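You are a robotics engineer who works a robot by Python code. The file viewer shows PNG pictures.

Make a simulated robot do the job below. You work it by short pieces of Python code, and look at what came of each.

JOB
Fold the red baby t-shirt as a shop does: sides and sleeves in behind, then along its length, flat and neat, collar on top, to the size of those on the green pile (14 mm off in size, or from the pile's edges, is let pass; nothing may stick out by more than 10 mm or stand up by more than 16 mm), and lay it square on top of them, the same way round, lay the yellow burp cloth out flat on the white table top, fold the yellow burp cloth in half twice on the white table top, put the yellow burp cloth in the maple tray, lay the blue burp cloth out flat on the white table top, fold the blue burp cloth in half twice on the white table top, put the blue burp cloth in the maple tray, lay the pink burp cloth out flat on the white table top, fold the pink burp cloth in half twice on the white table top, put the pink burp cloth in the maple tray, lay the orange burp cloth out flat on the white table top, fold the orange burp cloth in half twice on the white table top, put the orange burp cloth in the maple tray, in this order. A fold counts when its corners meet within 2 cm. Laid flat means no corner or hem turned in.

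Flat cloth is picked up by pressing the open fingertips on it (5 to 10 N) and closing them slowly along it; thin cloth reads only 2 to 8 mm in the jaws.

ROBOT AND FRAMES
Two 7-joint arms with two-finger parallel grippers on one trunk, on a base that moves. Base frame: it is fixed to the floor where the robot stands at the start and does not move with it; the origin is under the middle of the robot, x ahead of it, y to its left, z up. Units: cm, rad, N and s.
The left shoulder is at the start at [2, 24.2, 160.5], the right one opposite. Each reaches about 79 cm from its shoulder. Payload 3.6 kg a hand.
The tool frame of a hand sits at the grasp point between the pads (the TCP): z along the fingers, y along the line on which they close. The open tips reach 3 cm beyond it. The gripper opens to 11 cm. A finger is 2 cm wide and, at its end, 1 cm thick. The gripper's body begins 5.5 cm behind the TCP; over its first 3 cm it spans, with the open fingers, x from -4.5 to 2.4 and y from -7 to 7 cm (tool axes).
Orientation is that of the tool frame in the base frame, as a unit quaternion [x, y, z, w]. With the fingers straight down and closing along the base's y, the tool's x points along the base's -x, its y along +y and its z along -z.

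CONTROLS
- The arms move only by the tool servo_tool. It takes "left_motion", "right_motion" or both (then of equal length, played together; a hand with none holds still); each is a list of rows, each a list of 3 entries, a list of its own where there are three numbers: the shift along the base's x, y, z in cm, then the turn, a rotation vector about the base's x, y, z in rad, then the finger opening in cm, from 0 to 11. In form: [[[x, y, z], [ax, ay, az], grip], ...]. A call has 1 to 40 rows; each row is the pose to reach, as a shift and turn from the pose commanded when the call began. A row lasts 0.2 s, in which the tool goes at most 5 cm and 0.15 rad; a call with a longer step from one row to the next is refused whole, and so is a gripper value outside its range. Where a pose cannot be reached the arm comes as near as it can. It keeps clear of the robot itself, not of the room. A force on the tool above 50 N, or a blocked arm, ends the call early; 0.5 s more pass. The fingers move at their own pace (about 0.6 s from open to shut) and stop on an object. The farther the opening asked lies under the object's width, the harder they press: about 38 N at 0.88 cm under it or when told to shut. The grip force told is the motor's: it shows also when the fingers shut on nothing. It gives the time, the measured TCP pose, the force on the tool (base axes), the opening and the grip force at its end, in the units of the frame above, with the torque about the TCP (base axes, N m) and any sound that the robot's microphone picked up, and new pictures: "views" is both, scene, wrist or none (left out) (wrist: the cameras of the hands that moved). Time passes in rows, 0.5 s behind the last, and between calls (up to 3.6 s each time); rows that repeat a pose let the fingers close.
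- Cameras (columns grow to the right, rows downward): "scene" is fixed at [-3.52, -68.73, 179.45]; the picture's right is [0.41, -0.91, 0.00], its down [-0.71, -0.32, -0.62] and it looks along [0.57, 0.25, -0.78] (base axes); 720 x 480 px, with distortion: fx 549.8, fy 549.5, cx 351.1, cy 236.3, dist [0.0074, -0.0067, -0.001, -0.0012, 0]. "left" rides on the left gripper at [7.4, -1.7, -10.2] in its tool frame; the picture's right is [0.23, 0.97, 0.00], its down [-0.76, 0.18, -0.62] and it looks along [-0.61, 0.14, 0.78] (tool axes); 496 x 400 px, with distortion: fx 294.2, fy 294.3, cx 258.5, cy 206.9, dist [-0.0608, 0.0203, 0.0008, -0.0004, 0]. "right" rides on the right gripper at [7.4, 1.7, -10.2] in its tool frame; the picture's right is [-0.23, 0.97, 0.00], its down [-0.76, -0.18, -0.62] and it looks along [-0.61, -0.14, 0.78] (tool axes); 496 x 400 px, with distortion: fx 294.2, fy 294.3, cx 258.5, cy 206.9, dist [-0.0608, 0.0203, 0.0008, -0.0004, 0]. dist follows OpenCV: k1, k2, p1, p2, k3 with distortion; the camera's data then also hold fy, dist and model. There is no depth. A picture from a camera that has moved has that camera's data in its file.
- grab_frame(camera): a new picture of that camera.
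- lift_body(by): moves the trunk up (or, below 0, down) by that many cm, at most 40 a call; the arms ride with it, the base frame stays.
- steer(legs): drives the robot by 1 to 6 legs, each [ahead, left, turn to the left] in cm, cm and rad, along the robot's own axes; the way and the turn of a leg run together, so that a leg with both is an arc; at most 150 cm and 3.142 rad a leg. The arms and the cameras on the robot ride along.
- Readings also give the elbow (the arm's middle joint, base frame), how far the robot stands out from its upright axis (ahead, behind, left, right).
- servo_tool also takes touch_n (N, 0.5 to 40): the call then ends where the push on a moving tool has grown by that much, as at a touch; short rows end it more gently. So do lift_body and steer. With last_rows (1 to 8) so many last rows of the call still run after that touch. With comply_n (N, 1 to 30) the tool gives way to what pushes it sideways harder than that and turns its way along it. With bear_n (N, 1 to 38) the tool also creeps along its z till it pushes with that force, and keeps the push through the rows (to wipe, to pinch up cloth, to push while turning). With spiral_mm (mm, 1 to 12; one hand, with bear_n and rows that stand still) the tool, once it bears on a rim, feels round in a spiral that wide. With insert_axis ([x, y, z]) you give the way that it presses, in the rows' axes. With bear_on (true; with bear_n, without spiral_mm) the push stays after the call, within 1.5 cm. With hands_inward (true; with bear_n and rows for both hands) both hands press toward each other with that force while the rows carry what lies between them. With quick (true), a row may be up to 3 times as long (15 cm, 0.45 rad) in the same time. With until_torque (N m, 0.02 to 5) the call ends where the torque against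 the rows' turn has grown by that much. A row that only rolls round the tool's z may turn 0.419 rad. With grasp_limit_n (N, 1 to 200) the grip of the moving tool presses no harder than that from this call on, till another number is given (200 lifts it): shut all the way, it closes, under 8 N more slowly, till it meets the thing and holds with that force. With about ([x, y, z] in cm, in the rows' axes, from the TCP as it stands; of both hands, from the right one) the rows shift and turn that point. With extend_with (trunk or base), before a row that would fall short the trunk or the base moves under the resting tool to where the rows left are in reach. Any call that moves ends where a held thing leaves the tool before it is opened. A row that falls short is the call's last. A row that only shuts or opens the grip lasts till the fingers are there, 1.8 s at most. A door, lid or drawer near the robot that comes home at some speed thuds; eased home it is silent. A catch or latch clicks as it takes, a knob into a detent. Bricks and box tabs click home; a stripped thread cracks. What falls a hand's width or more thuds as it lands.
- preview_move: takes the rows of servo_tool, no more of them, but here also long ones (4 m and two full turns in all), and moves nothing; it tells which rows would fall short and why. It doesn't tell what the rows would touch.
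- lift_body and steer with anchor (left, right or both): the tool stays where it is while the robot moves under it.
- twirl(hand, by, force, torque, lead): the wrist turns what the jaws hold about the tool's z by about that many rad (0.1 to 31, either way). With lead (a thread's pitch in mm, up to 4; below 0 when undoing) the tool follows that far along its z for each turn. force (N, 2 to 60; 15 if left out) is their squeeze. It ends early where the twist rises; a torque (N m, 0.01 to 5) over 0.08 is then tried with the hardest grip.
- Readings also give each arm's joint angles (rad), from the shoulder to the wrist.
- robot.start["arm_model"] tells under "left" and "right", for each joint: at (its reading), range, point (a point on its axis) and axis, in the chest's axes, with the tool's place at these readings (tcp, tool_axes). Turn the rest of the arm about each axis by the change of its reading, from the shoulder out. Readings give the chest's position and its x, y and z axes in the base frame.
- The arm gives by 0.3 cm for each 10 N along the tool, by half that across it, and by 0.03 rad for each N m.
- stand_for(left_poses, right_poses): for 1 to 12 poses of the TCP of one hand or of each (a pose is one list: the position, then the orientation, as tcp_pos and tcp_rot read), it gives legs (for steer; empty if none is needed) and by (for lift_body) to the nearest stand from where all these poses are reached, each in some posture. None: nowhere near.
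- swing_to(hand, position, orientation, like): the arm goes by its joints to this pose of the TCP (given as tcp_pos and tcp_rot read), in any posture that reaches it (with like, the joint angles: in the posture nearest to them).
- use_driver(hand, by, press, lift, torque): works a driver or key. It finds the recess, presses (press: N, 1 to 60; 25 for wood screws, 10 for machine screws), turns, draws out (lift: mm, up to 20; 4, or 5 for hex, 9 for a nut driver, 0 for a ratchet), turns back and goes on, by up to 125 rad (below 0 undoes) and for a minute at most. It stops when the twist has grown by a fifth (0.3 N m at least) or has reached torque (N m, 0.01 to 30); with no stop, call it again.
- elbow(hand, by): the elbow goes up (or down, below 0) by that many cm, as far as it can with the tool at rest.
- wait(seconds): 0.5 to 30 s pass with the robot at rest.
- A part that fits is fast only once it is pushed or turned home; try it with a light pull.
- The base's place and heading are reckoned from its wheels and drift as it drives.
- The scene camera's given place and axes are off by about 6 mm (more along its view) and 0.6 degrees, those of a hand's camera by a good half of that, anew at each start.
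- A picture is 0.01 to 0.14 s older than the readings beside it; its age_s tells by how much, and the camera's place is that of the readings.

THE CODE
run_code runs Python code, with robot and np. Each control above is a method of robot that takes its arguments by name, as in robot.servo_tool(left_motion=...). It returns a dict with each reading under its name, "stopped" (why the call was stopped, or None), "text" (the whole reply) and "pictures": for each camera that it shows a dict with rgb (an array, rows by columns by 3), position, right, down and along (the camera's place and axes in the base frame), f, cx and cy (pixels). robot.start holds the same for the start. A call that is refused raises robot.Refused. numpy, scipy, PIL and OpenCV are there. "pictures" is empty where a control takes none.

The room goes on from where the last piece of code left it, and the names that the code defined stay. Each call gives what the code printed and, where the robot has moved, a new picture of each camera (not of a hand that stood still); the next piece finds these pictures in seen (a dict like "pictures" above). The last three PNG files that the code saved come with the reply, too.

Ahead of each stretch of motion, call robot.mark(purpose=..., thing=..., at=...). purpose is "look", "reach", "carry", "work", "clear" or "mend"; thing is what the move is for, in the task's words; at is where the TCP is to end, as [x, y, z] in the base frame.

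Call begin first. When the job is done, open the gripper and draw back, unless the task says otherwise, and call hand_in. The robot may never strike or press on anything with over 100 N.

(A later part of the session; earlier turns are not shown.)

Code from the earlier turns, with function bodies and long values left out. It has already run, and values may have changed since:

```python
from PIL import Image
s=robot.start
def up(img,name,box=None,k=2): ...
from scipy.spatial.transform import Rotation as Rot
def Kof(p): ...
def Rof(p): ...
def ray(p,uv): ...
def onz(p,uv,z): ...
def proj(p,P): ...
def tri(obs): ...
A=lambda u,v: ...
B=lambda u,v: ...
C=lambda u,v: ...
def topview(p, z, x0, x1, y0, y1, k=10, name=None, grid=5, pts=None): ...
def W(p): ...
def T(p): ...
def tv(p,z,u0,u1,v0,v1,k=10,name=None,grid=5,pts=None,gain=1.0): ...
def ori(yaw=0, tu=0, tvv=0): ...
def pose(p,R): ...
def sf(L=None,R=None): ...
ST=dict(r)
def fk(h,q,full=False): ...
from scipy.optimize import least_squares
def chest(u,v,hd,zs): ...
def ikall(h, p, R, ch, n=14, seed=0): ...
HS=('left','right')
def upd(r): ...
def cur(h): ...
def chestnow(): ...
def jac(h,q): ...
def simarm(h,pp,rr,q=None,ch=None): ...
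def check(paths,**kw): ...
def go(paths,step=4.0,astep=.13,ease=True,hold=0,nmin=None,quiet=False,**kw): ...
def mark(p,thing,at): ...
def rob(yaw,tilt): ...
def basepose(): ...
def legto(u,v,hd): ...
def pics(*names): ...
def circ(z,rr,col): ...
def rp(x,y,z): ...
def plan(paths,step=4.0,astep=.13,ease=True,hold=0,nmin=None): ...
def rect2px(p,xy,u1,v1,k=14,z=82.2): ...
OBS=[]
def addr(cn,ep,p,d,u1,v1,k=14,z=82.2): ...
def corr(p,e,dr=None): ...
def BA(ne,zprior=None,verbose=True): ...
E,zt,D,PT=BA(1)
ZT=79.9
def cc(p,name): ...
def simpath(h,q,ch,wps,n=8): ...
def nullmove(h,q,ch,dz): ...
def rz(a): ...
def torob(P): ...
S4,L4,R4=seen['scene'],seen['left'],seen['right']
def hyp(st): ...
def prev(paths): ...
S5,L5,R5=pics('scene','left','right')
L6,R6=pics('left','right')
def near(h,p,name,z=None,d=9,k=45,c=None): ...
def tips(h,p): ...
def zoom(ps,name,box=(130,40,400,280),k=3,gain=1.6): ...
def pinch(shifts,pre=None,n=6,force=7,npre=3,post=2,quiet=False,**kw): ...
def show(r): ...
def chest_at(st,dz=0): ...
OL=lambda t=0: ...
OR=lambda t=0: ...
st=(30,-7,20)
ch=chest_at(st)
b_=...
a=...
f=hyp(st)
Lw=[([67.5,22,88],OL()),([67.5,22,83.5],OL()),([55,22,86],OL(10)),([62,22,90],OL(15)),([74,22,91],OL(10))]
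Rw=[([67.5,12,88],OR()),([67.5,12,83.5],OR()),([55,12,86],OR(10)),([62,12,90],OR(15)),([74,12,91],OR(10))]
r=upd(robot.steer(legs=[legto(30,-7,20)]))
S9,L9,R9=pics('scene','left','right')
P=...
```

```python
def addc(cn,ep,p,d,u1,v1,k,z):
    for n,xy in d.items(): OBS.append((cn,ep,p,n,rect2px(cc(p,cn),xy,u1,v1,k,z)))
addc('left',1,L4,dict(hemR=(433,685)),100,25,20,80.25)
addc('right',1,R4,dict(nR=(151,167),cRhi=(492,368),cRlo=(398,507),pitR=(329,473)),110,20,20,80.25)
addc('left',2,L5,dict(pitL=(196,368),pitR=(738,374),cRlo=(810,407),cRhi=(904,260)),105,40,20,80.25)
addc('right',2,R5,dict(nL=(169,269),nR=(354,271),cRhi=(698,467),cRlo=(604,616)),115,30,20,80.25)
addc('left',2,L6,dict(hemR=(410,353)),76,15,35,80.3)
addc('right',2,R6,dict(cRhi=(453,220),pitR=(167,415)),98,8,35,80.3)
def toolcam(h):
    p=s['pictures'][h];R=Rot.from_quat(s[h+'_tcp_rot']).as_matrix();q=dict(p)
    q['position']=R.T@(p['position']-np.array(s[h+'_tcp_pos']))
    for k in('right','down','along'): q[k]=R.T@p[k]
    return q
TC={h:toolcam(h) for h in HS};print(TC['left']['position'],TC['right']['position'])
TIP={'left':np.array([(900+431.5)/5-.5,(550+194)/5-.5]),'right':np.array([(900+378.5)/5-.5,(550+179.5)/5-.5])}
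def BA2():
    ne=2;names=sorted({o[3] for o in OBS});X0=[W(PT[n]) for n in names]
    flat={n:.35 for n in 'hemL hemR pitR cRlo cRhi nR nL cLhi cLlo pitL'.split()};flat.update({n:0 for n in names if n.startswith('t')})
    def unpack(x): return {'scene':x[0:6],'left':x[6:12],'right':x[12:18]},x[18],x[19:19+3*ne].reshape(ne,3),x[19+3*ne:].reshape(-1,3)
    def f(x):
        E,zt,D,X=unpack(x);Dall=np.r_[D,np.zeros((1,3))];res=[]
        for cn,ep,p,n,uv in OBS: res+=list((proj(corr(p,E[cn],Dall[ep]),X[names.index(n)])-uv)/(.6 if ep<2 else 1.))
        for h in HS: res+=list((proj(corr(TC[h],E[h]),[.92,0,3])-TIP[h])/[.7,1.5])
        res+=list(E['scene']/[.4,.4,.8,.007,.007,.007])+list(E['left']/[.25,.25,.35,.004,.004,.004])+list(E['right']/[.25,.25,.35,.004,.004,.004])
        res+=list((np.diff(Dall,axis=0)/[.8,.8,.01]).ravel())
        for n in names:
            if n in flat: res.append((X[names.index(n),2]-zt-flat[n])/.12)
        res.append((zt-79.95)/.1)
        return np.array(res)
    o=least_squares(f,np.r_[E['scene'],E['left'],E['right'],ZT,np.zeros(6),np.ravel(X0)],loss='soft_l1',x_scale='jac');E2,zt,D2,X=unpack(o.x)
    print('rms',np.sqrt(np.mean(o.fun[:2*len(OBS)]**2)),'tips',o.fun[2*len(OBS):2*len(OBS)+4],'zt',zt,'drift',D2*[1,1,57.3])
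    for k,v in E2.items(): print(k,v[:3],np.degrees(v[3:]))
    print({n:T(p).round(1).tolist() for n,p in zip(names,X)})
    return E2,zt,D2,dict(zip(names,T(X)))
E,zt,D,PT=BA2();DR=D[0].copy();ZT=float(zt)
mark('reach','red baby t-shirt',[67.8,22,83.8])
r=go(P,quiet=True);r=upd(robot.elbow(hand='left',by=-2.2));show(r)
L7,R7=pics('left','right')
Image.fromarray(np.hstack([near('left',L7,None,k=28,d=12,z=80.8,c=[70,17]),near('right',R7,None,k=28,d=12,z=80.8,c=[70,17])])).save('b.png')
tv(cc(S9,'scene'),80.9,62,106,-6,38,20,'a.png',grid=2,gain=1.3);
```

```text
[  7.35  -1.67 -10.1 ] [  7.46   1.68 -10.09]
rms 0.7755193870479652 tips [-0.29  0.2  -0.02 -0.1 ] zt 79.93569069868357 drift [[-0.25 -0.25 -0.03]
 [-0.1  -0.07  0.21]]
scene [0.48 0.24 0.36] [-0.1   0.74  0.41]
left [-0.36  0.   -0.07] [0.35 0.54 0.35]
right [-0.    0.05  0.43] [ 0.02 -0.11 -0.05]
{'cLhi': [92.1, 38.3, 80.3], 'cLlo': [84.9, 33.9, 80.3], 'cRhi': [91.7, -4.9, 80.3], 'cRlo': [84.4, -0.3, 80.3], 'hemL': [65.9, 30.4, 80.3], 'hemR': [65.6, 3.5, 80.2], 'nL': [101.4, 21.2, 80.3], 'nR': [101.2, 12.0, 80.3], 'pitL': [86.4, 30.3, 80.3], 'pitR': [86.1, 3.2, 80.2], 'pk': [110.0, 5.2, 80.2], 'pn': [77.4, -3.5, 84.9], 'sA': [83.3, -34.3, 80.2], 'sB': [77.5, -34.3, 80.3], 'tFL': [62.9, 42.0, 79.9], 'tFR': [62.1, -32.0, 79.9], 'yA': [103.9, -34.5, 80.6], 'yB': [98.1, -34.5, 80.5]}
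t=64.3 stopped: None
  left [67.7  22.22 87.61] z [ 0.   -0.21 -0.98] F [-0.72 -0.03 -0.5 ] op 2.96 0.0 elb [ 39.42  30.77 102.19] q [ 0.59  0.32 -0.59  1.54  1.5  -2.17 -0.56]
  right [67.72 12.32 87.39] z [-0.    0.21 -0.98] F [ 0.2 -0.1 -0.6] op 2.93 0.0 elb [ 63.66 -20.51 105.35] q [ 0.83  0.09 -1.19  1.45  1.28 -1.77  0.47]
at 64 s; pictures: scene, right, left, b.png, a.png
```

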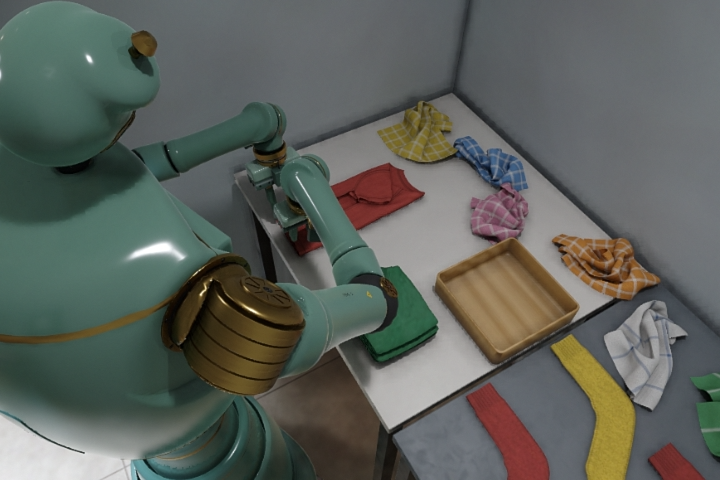

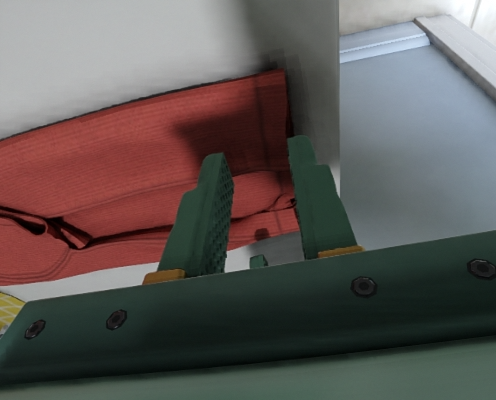

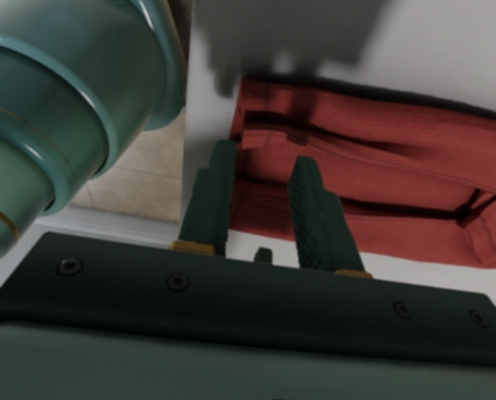

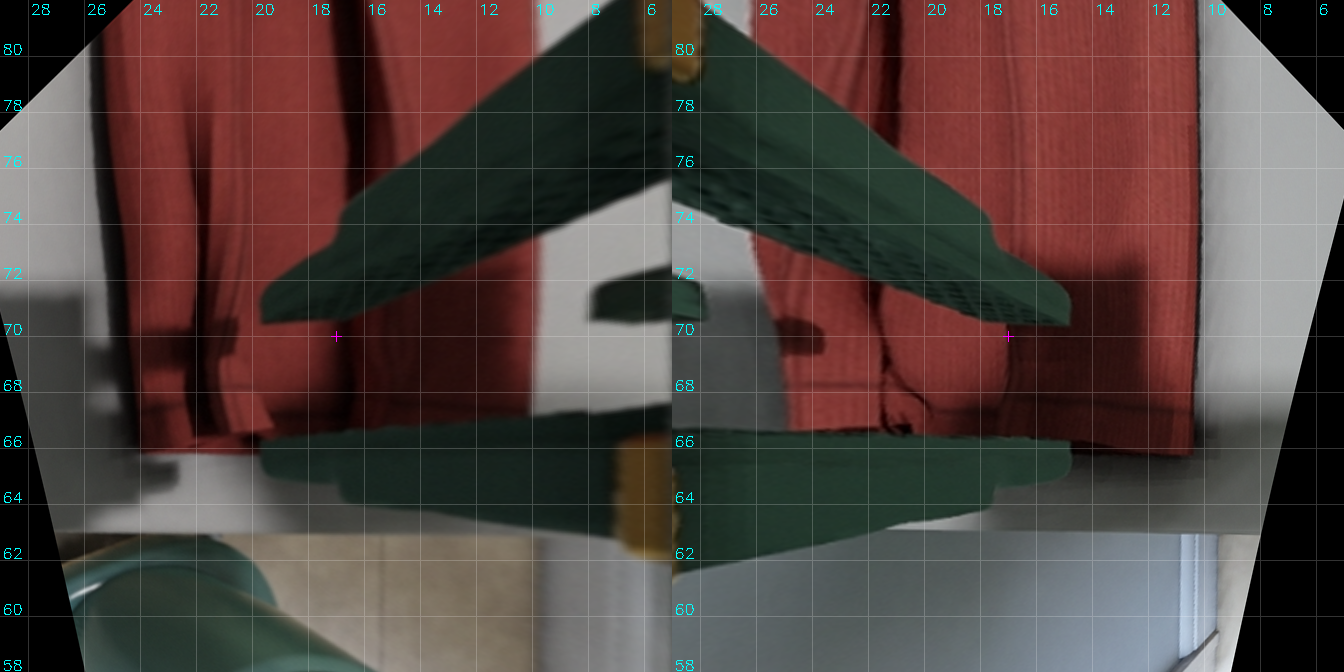

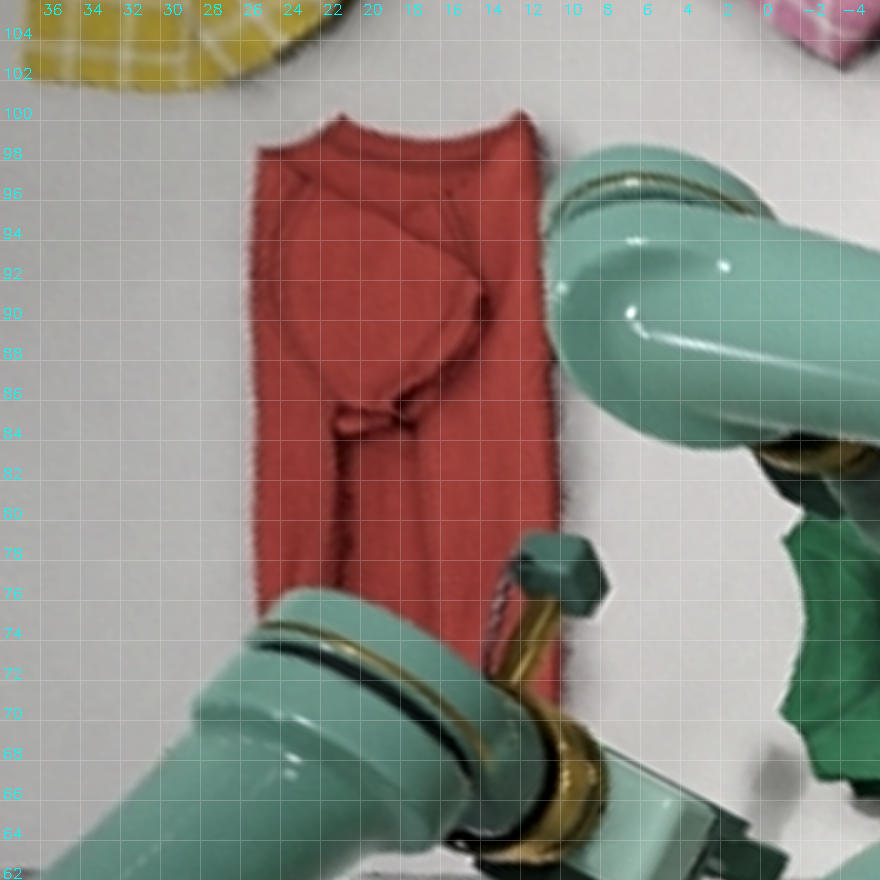

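```python
P={'left':[([68.3,22.2,84.9],OL(),3.3)],'right':[([68.15,12.3,84.6],OR(),3.3)]}
r=go(P,step=1.5,quiet=True)
mark('work','red baby t-shirt',[55,22,86])
r=pinch({'left':[1.1,0,0],'right':[1.1,0,0]},pre={'left':[0,0,-.6],'right':[0,0,-.6]},force=8,n=7)
L7,R7=pics('left','right')
zoom([L7,R7],'a.png')
```

```text
t=74.1 stopped: None
  left [69.44 21.85 83.72] z [ 0.   -0.2  -0.98] F [-2.18 -0.24  7.6 ] op 0.65 5.0 elb [ 40.88  29.06 101.76] q [ 0.61  0.25 -0.61  1.35  1.35 -2.   -0.73]
  right [69.13 12.43 83.58] z [ 0.    0.21 -0.98] F [-1.68 -0.25  7.9 ] op 0.5 6.1 elb [ 63.12 -19.47 104.71] q [ 0.81  0.06 -1.2   1.29  1.2  -1.61  0.33]
at 74 s; pictures: scene, right, left, a.png
```

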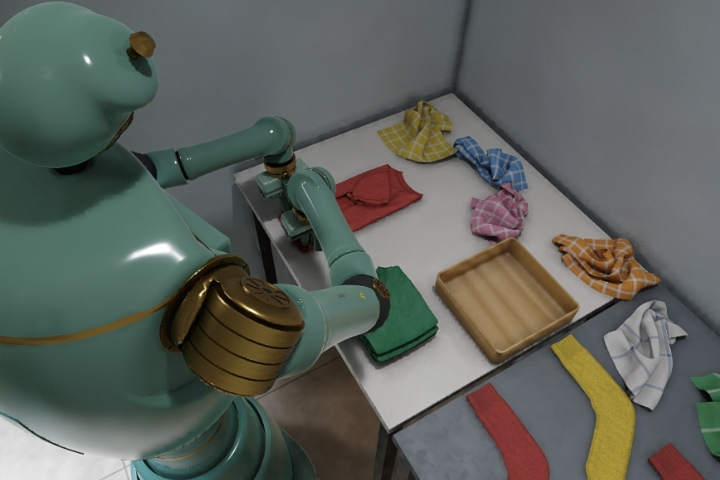

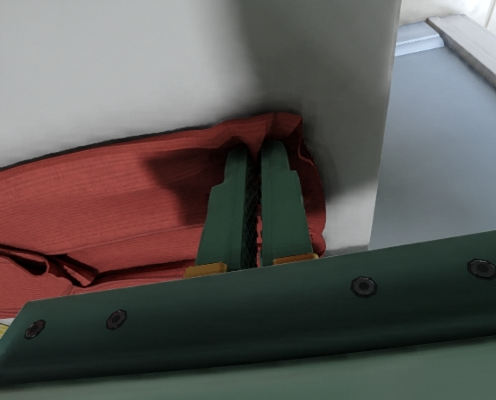

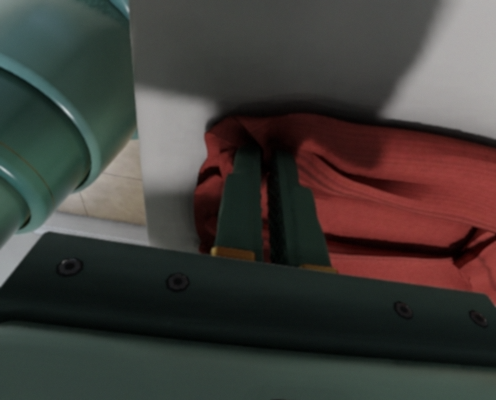

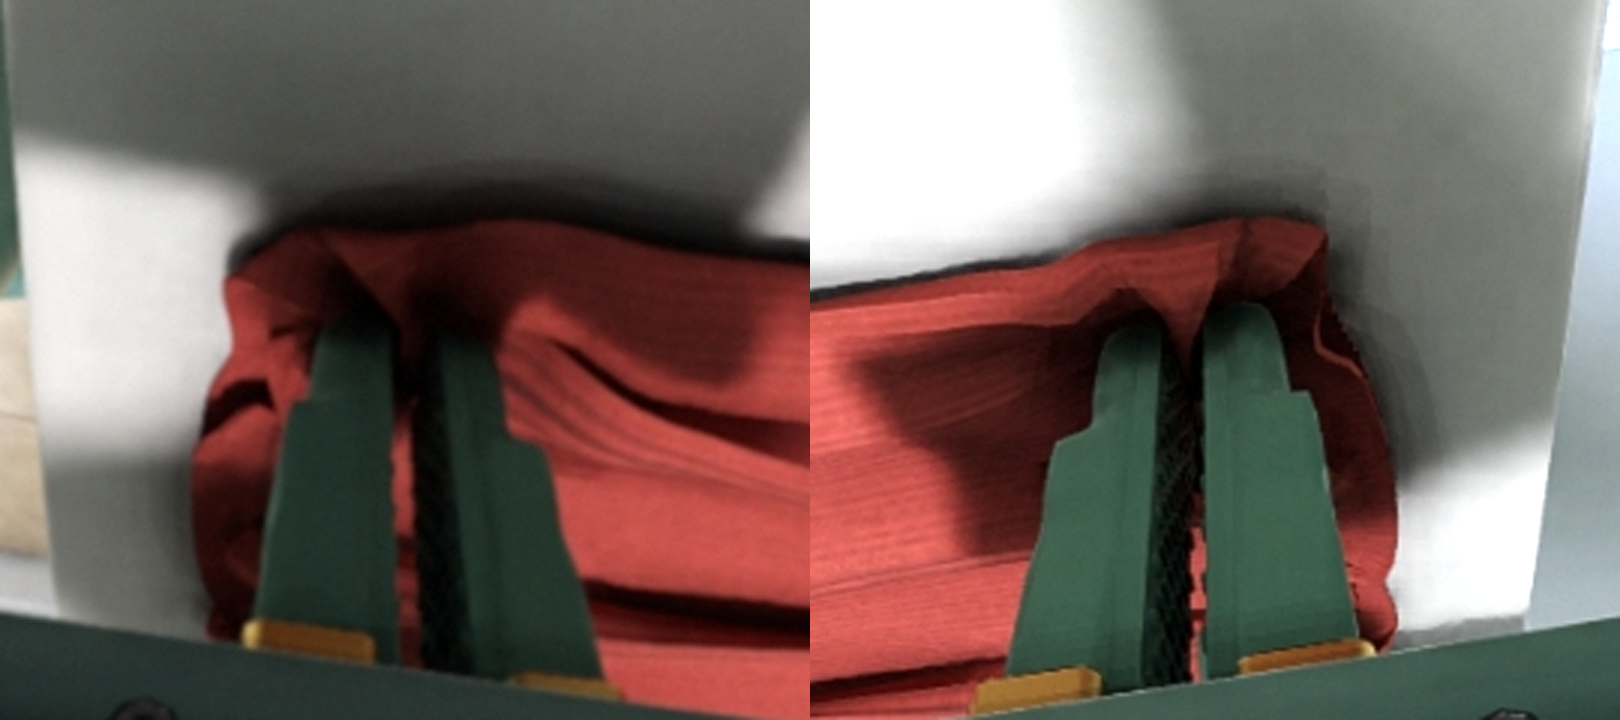

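```python
P={'left':[([68,22,86.2],OL(3),0),([56.5,22,87],OL(10),0)],'right':[([67.8,12.4,86.2],OR(3),0),([56.3,12.4,87],OR(10),0)]}
check(P,step=2)
r=go(P,step=2)
S7,L7,R7=pics('scene','left','right')
zoom([L7,R7],'a.png',(0,0,496,290),2,1.5)
tv(cc(S7,'scene'),80.9,55,100,-6,38,20,'b.png',grid=2,gain=1.3);
```

```text
10 rows: every row is in reach
  left q_end [ 0.17  0.56 -0.5   2.06  1.32 -1.93 -0.6 ] elbow end [ 25.71  33.6  100.59] max v 33.6 min z 100.4 err 0.0
  right q_end [ 0.68  0.02 -1.39  1.71  1.03 -1.97  0.89] elbow end [ 59.08 -19.62 101.9 ] max v -19.6 min z 101.9 err 0.0
t=76.6 stopped: None
  left [56.58 21.96 86.6 ] z [ 0.16 -0.21 -0.96] F [-0.42  0.56  0.3 ] op 0.35 38.0 elb [ 25.63  33.44 100.56] q [ 0.17  0.56 -0.5   2.05  1.32 -1.93 -0.6 ]
  right [56.44 12.31 86.72] z [ 0.17  0.21 -0.96] F [ 0.27 -1.04  0.2 ] op 0.47 5.1 elb [ 58.8  -20.16 101.64] q [ 0.67  0.03 -1.39  1.71  1.01 -1.96  0.87]
at 77 s; pictures: scene, right, left, a.png, b.png
```

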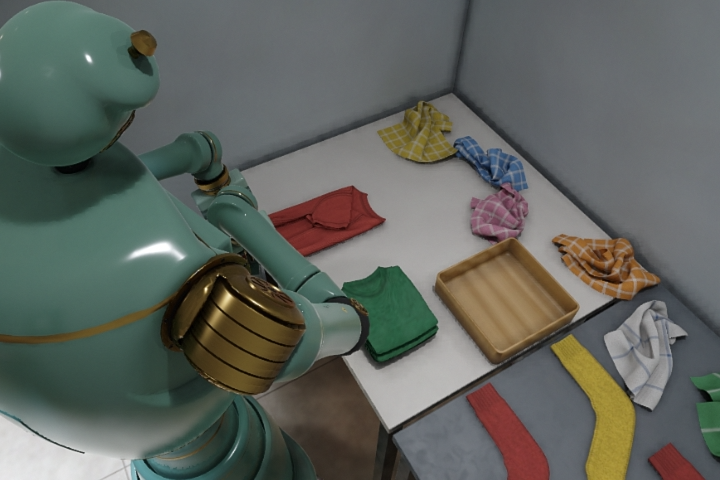

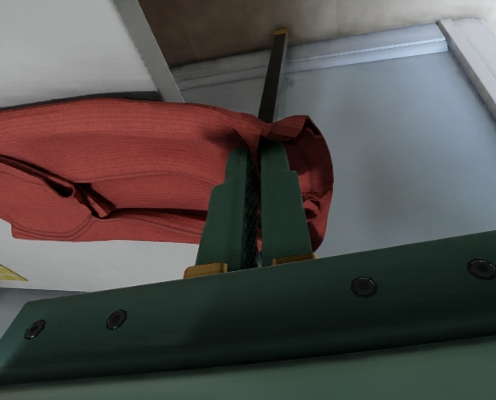

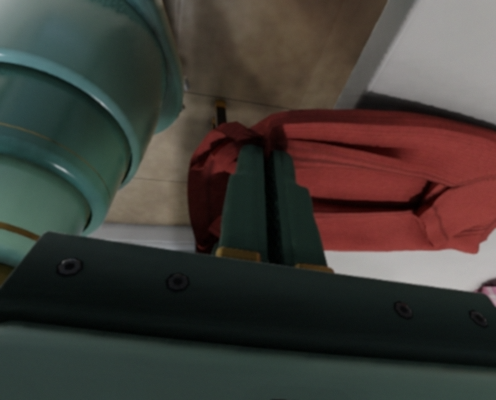

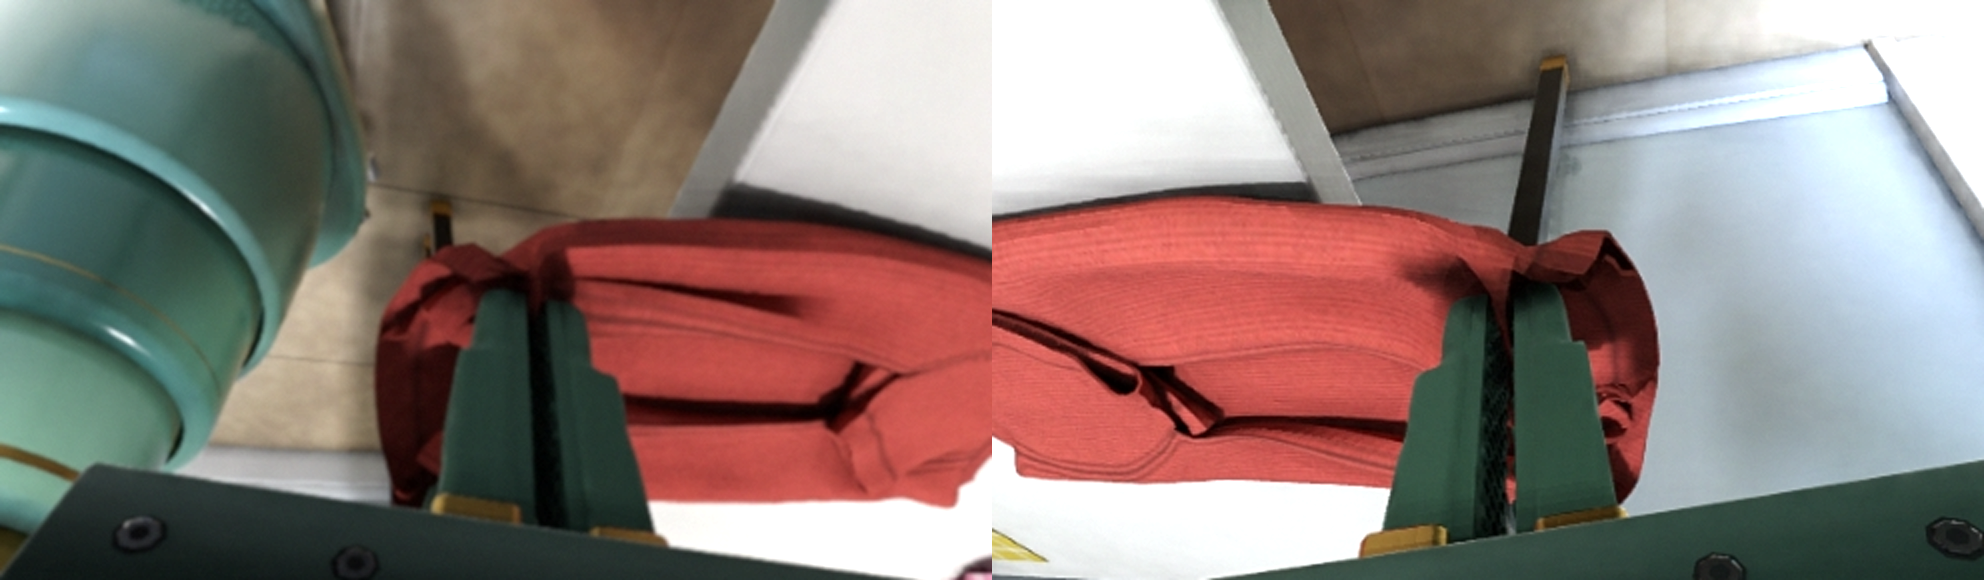

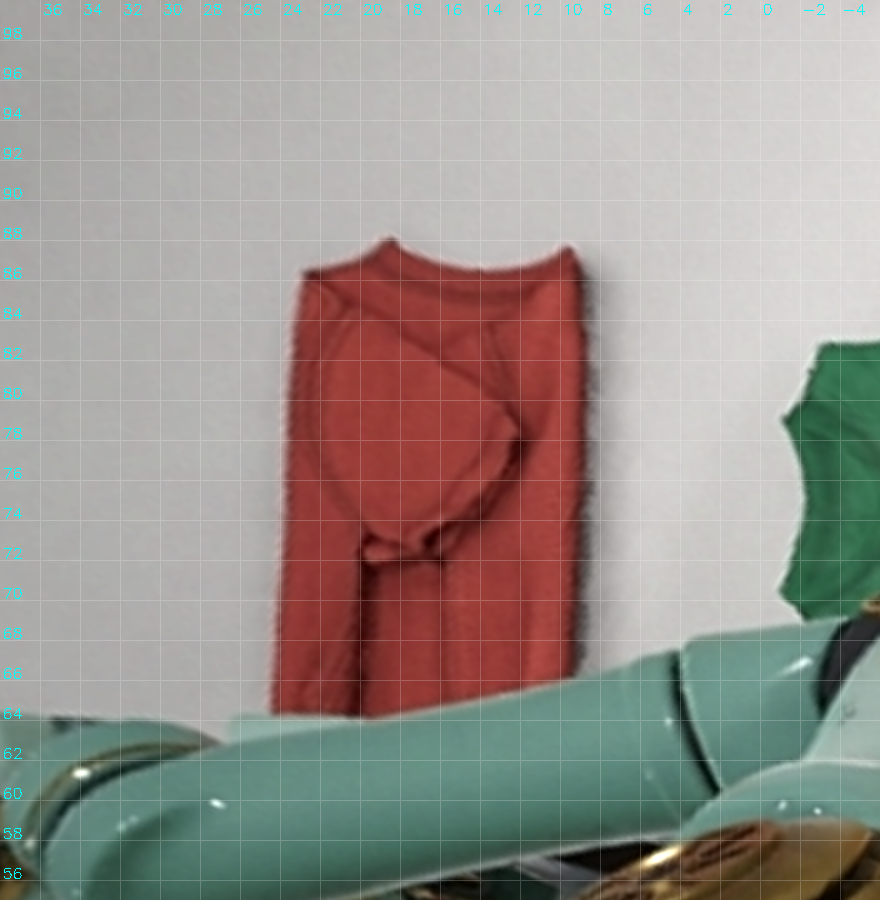

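```python
st=(41,-2,11);f=hyp(st)
after={'left':([77.0,20.6,91.2],rz(-4)*OL(5),0),'right':([76.3,11.0,91.2],rz(-4)*OR(5),0)}
before={h:f(*v) for h,v in after.items()};print({h:v[0] for h,v in before.items()})
P={h:[(cur(h)[0]*.6+before[h][0]*.4+[0,0,1.2],None,0),before[h]] for h in HS}
check(P,step=2.5)
a=simpath('left',ST['left_joint angles'],chestnow(),[before['left'][:2]])
a=simpath('left',a,chest_at(st),[([82.5,20.9,86],rz(-3)*OL()),([87,20.7,85],rz(-3)*OL()),([87,20.7,84.5],rz(-3)*OL(-10))])
```

```text
{'left': array([62.16, 21.05, 91.2 ]), 'right': array([63.02, 11.46, 91.2 ])}
6 rows: every row is in reach
  left q_end [ 0.45  0.47 -0.6   1.93  1.55 -2.19 -0.28] elbow end [ 33.8   33.76 101.75] max v 34.0 min z 100.6 err 0.0
  right q_end [ 0.79  0.1  -1.22  1.71  1.29 -1.99  0.66] elbow end [ 63.02 -21.04 104.42] max v -19.9 min z 102.0 err 0.0
   left [62.16 21.05 91.2 ] q [ 0.45  0.47 -0.6   1.93  1.55 -2.19 -0.28] elb [ 33.8   33.7  101.72] maxv 33.7 minz 100.6 err 0.0
   left [82.5 20.9 86. ] q [ 0.56  0.31 -0.6   1.52  1.42 -2.08 -0.52] elb [ 55.32  33.81 101.81] maxv 37.2 minz 101.5 err 0.0
   left [87.  20.7 85. ] q [ 0.68  0.22 -0.6   1.26  1.34 -1.98 -0.67] elb [ 59.09  31.54 103.36] maxv 33.5 minz 101.9 err 0.0
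   left [87.  20.7 84.5] q [ 0.78  0.14 -0.61  1.02  1.44 -2.11 -0.65] elb [ 62.13  29.76 105.34] maxv 31.3 minz 103.6 err 0.0
at 77 s; pictures: scene
```

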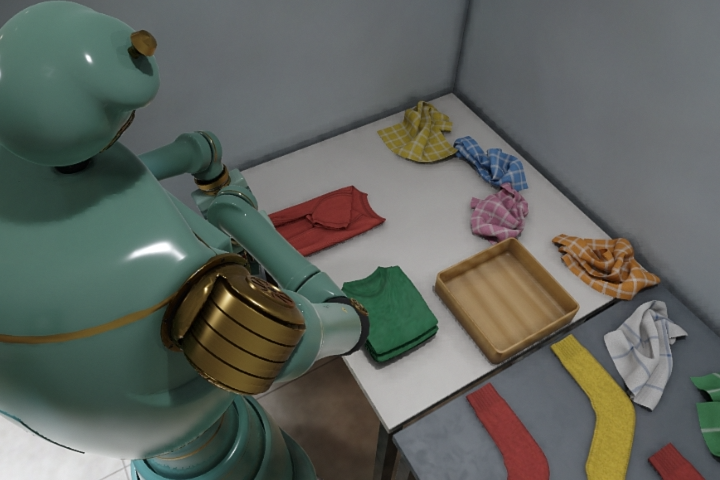

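```python
st=(39.7,-4,12);f=hyp(st)
after={'left':([78.3,20.7,90.8],rz(-4)*OL(8),0),'right':([77.6,11.1,90.8],rz(-4)*OR(8),0)}
before={h:f(*v) for h,v in after.items()};print({h:v[0] for h,v in before.items()})
P={h:[(cur(h)[0]*.6+before[h][0]*.4+[0,0,1.8],None,0),before[h]] for h in HS}
mark('work','red baby t-shirt',[82.6,20.8,86])
r=go(P,step=2.5)
el=T(ST['left_elbow']);b,hd=basepose();el2=rz(st[2]-hd).apply(el-[b[0],b[1],0])+[st[0],st[1],0];print('elbow after drive',el2)
if el2[1]<36:
    r=upd(robot.steer(legs=[legto(*st)]));show(r);print(basepose())
S7,L7,R7=pics('scene','left','right')
zoom([L7,R7],'a.png',(0,0,496,290),2,1.5)
```

```text
{'left': array([64.92, 22.94, 90.8 ]), 'right': array([65.61, 13.34, 90.8 ])}
t=78.4 stopped: None
  left [64.76 23.11 90.6 ] z [ 0.16 -0.2  -0.97] F [ 0.04  0.28 -0.7 ] op 0.35 37.1 elb [ 34.73  33.65 101.98] q [ 0.47  0.46 -0.56  1.85  1.47 -2.09 -0.45]
  right [65.66 13.55 90.69] z [ 0.12  0.21 -0.97] F [-0.19 -0.76  0.  ] op 0.47 4.7 elb [ 63.44 -19.16 105.37] q [ 0.83  0.05 -1.22  1.58  1.21 -1.92  0.6 ]
elbow after drive [ 49.97  35.65 101.98]
t=80.5 stopped: None
  left [78.42 20.37 90.74] z [ 0.12 -0.22 -0.97] F [-0.44 -0.58  0.6 ] op 0.37 37.9 elb [ 50.17  35.25 101.95] q [ 0.47  0.46 -0.56  1.85  1.48 -2.1  -0.44]
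  right [77.82 10.91 90.69] z [ 0.16  0.19 -0.97] F [ 0.22  0.04 -1.  ] op 0.47 4.9 elb [ 70.5  -21.19 104.97] q [ 0.82  0.05 -1.22  1.59  1.21 -1.92  0.6 ]
(array([39.82, -4.02]), np.float64(11.526335911809193))
at 80 s; pictures: scene, right, left, a.png
```

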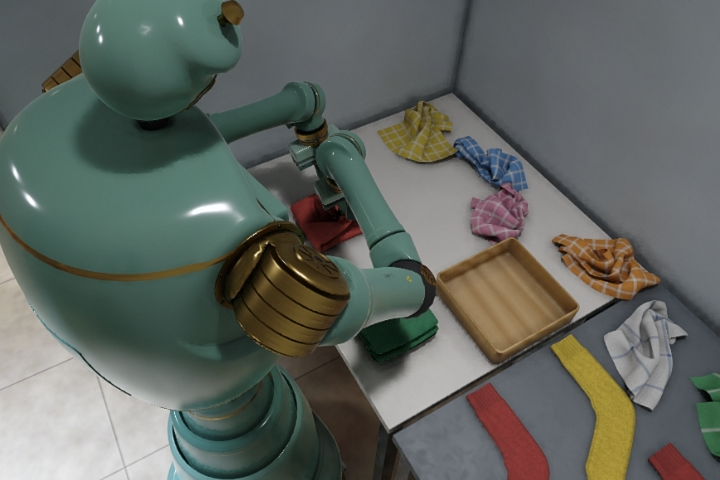

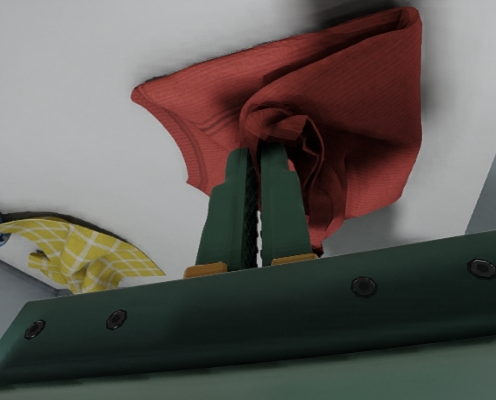

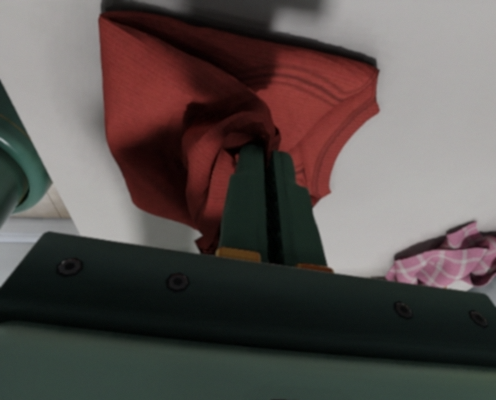

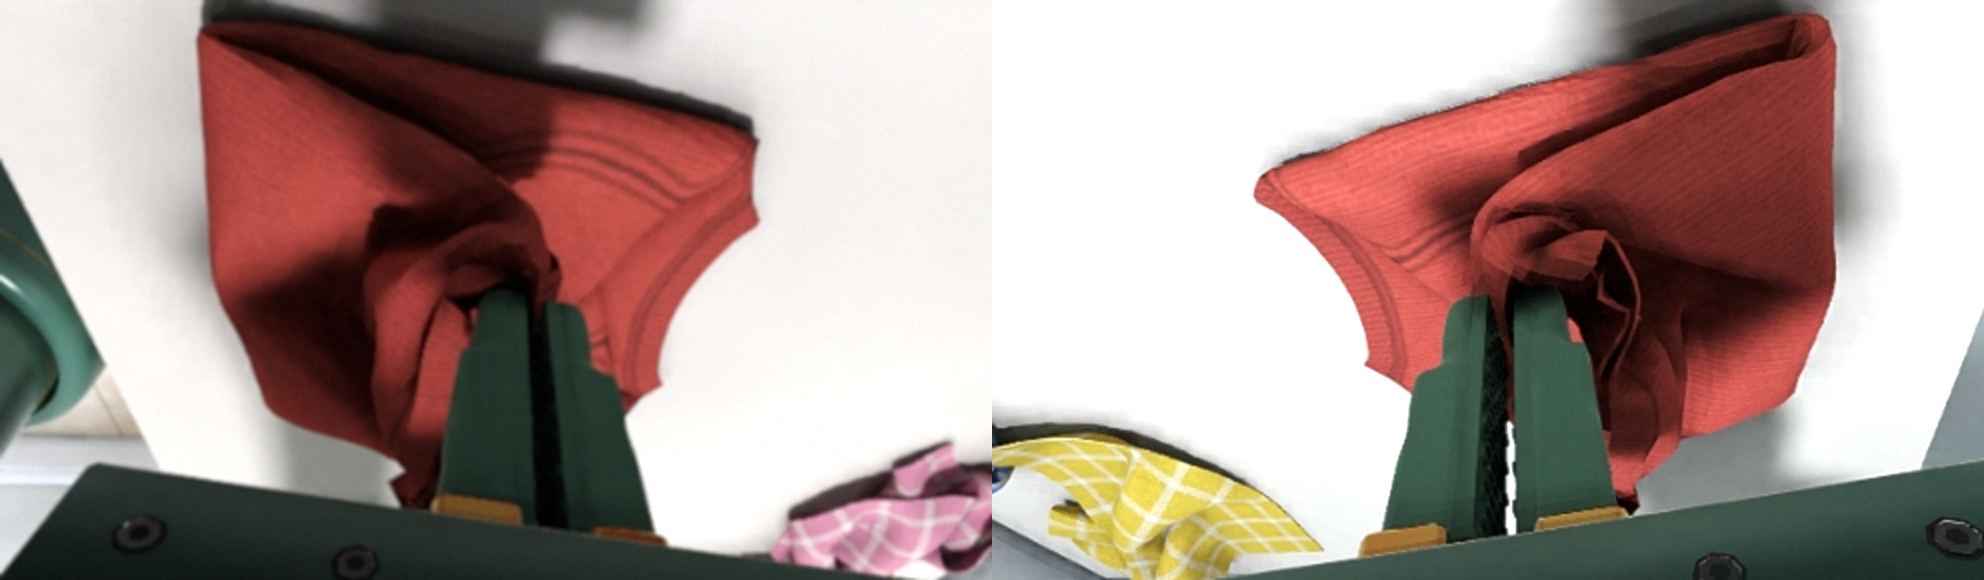

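```python
def both(L,R,name,z,c,d=13,k=26):
    Image.fromarray(np.hstack([near('left',L,None,k=k,d=d,z=z,c=c),near('right',R,None,k=k,d=d,z=z,c=c)])).save(name)
both(L7,R7,'a.png',80.4,[79,16]);both(L7,R7,'b.png',81.2,[79,16])
Lc,Rc_=cc(L7,'left'),cc(R7,'right')
for n,a,b in [('neckL',(379,110),(187,183)),('neckR',(330,192),(132,97))]:
    X,e=tri([(Lc,a),(Rc_,b)]);print(n,T(X),e)
```

```text
neckL [88.8  19.07 80.14] [np.float64(0.03), np.float64(0.03)]
neckR [88.1   9.73 80.36] [np.float64(0.05), np.float64(0.05)]
at 80 s; pictures: a.png, b.png
```

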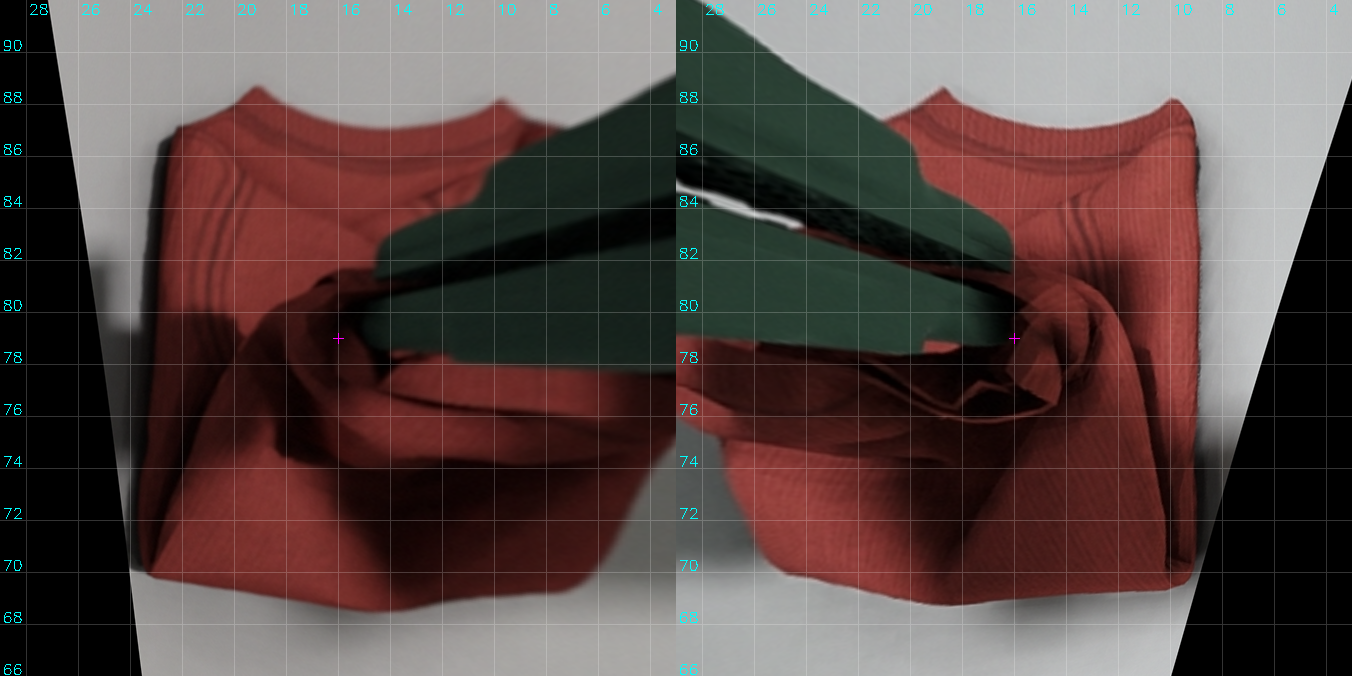

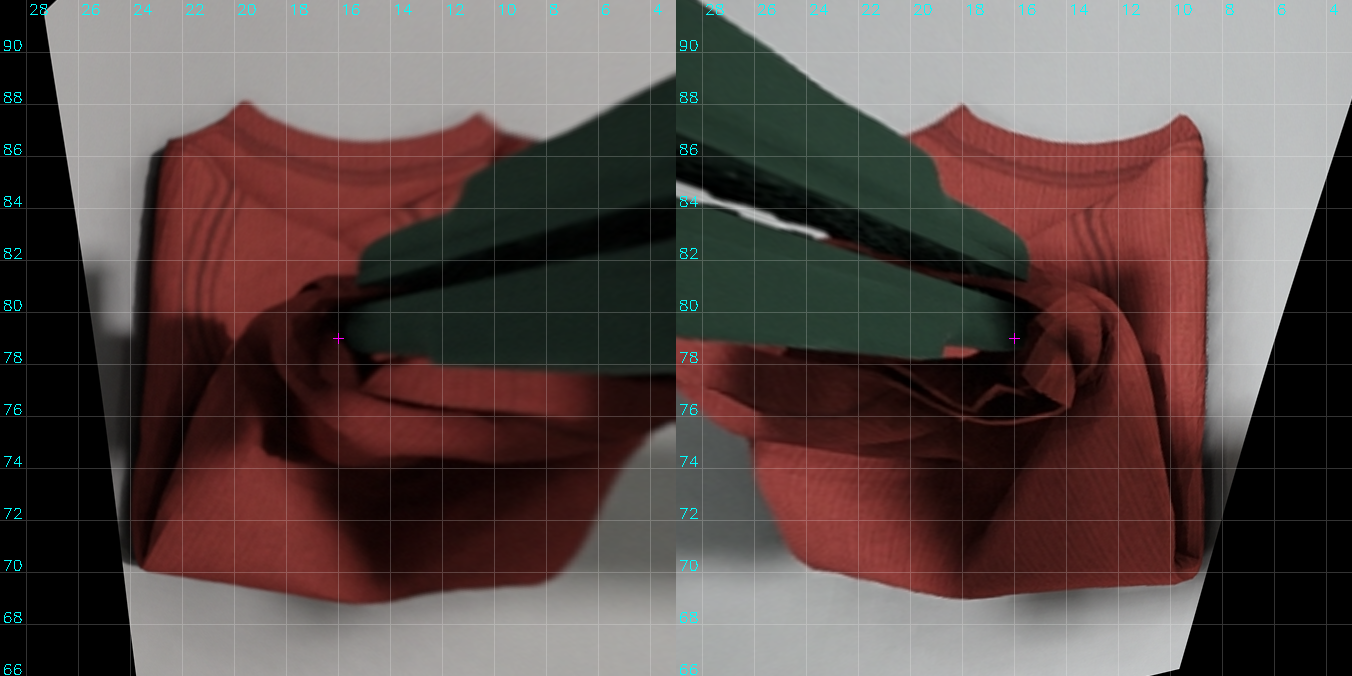

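```python
P={'left':[([81.0,20.6,88.6],rz(-4)*OL(3),0),([82.7,20.6,86.2],rz(-4)*OL(0),0)],'right':[([80.4,10.9,88.6],rz(-4)*OR(3),0),([82.1,10.9,86.2],rz(-4)*OR(0),0)]}
r=go(P,step=1.5)
S7,L7,R7=pics('scene','left','right')
zoom([L7,R7],'a.png',(0,0,496,290),2,1.5);both(L7,R7,'b.png',81.2,[79,16])
```

```text
t=82.1 stopped: None
  left [82.57 20.61 86.1 ] z [-0.01 -0.21 -0.98] F [ 0.32 -0.26  0.  ] op 0.37 38.0 elb [ 54.87  32.42 102.66] q [ 0.61  0.33 -0.6   1.45  1.44 -2.05 -0.6 ]
  right [82.15 10.87 86.46] z [ 0.01  0.21 -0.98] F [-0.63 -1.34  0.6 ] op 0.47 4.7 elb [ 70.71 -19.65 105.97] q [ 0.85  0.01 -1.14  1.26  1.26 -1.7   0.26]
at 82 s; pictures: scene, right, left, a.png, b.png
```

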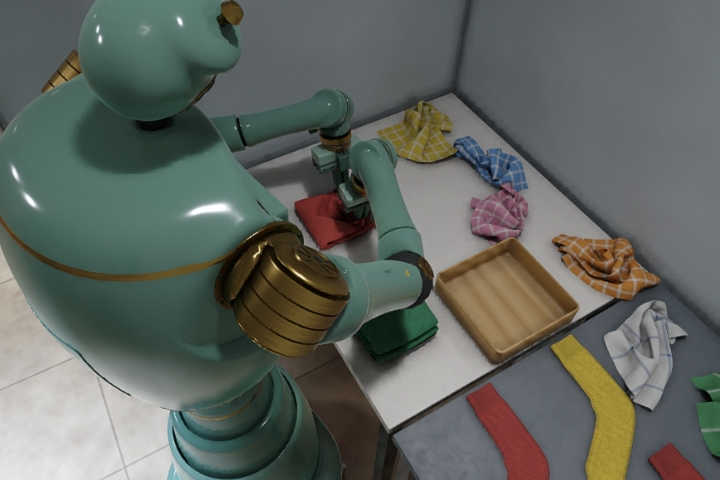

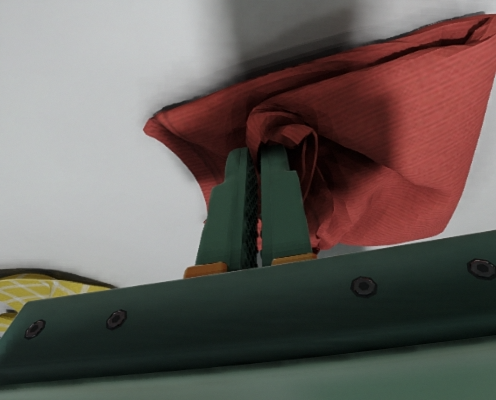

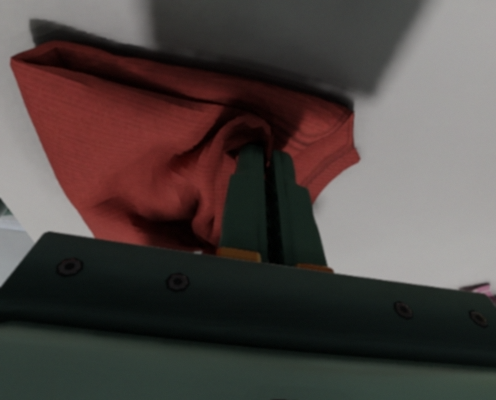

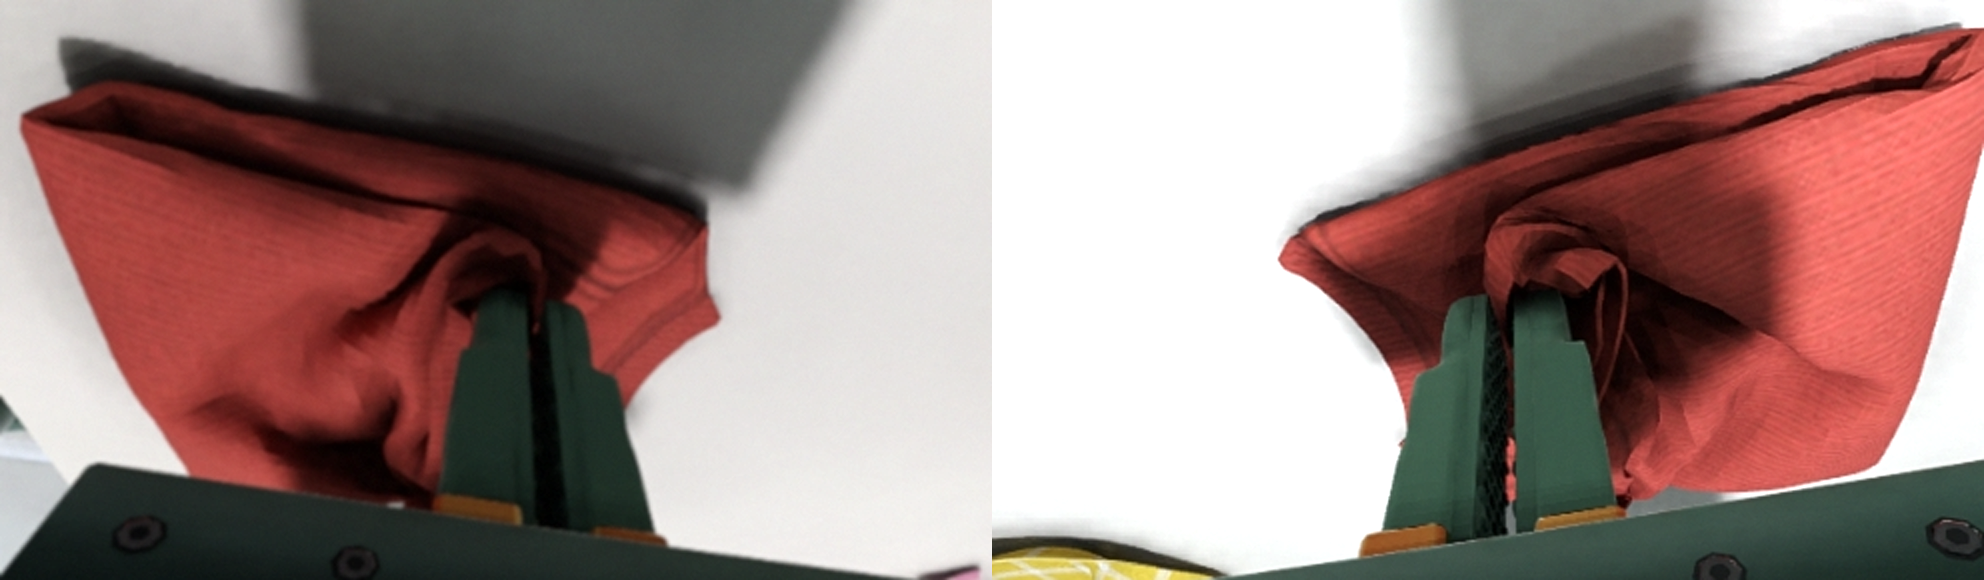

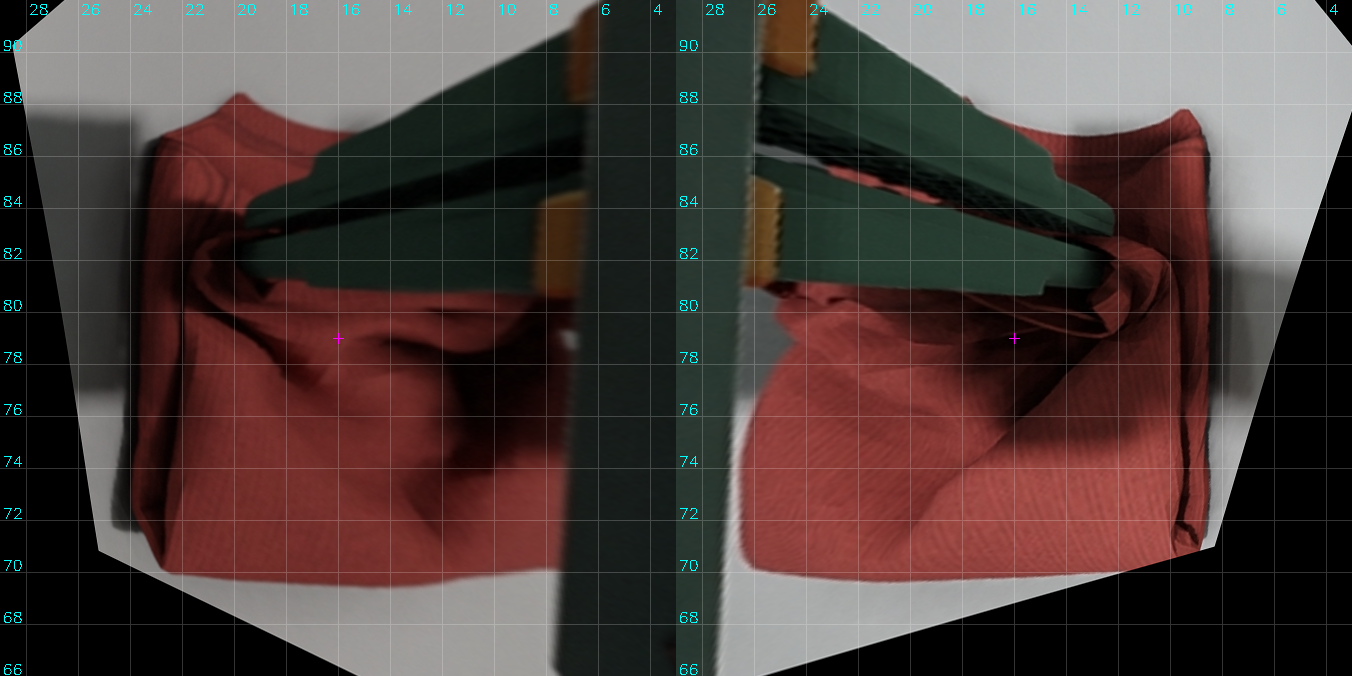

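```python
mark('clear','red baby t-shirt',[83.5,20.6,90])
pl,pr=cur('left')[0],cur('right')[0]
P={'left':[(pl+[1.4,0,0],None,2.6),(pl+[1.6,0,4.2],None,2.6)],'right':[(pr+[1.4,0,0],None,2.6),(pr+[1.6,0,4],None,2.6)]}
r=go(P,step=[.4,1.5],ease=False)
S7,L7,R7=pics('scene','left','right')
zoom([L7,R7],'a.png',(0,0,496,290),2,1.7);both(L7,R7,'b.png',82.2,[79,16])
```

```text
t=84.2 stopped: None
  left [84.25 20.56 90.17] z [-0.02 -0.21 -0.98] F [ 0.44 -0.42 -0.5 ] op 2.57 0.1 elb [ 57.25  32.54 103.99] q [ 0.7   0.31 -0.6   1.46  1.56 -2.19 -0.48]
  right [83.7  10.93 90.31] z [ 0.01  0.21 -0.98] F [ 0.22  0.04 -0.5 ] op 2.63 0.0 elb [ 72.42 -19.61 107.38] q [ 0.91  0.02 -1.1   1.3   1.36 -1.81  0.31]
at 84 s; pictures: scene, right, left, a.png, b.png
```

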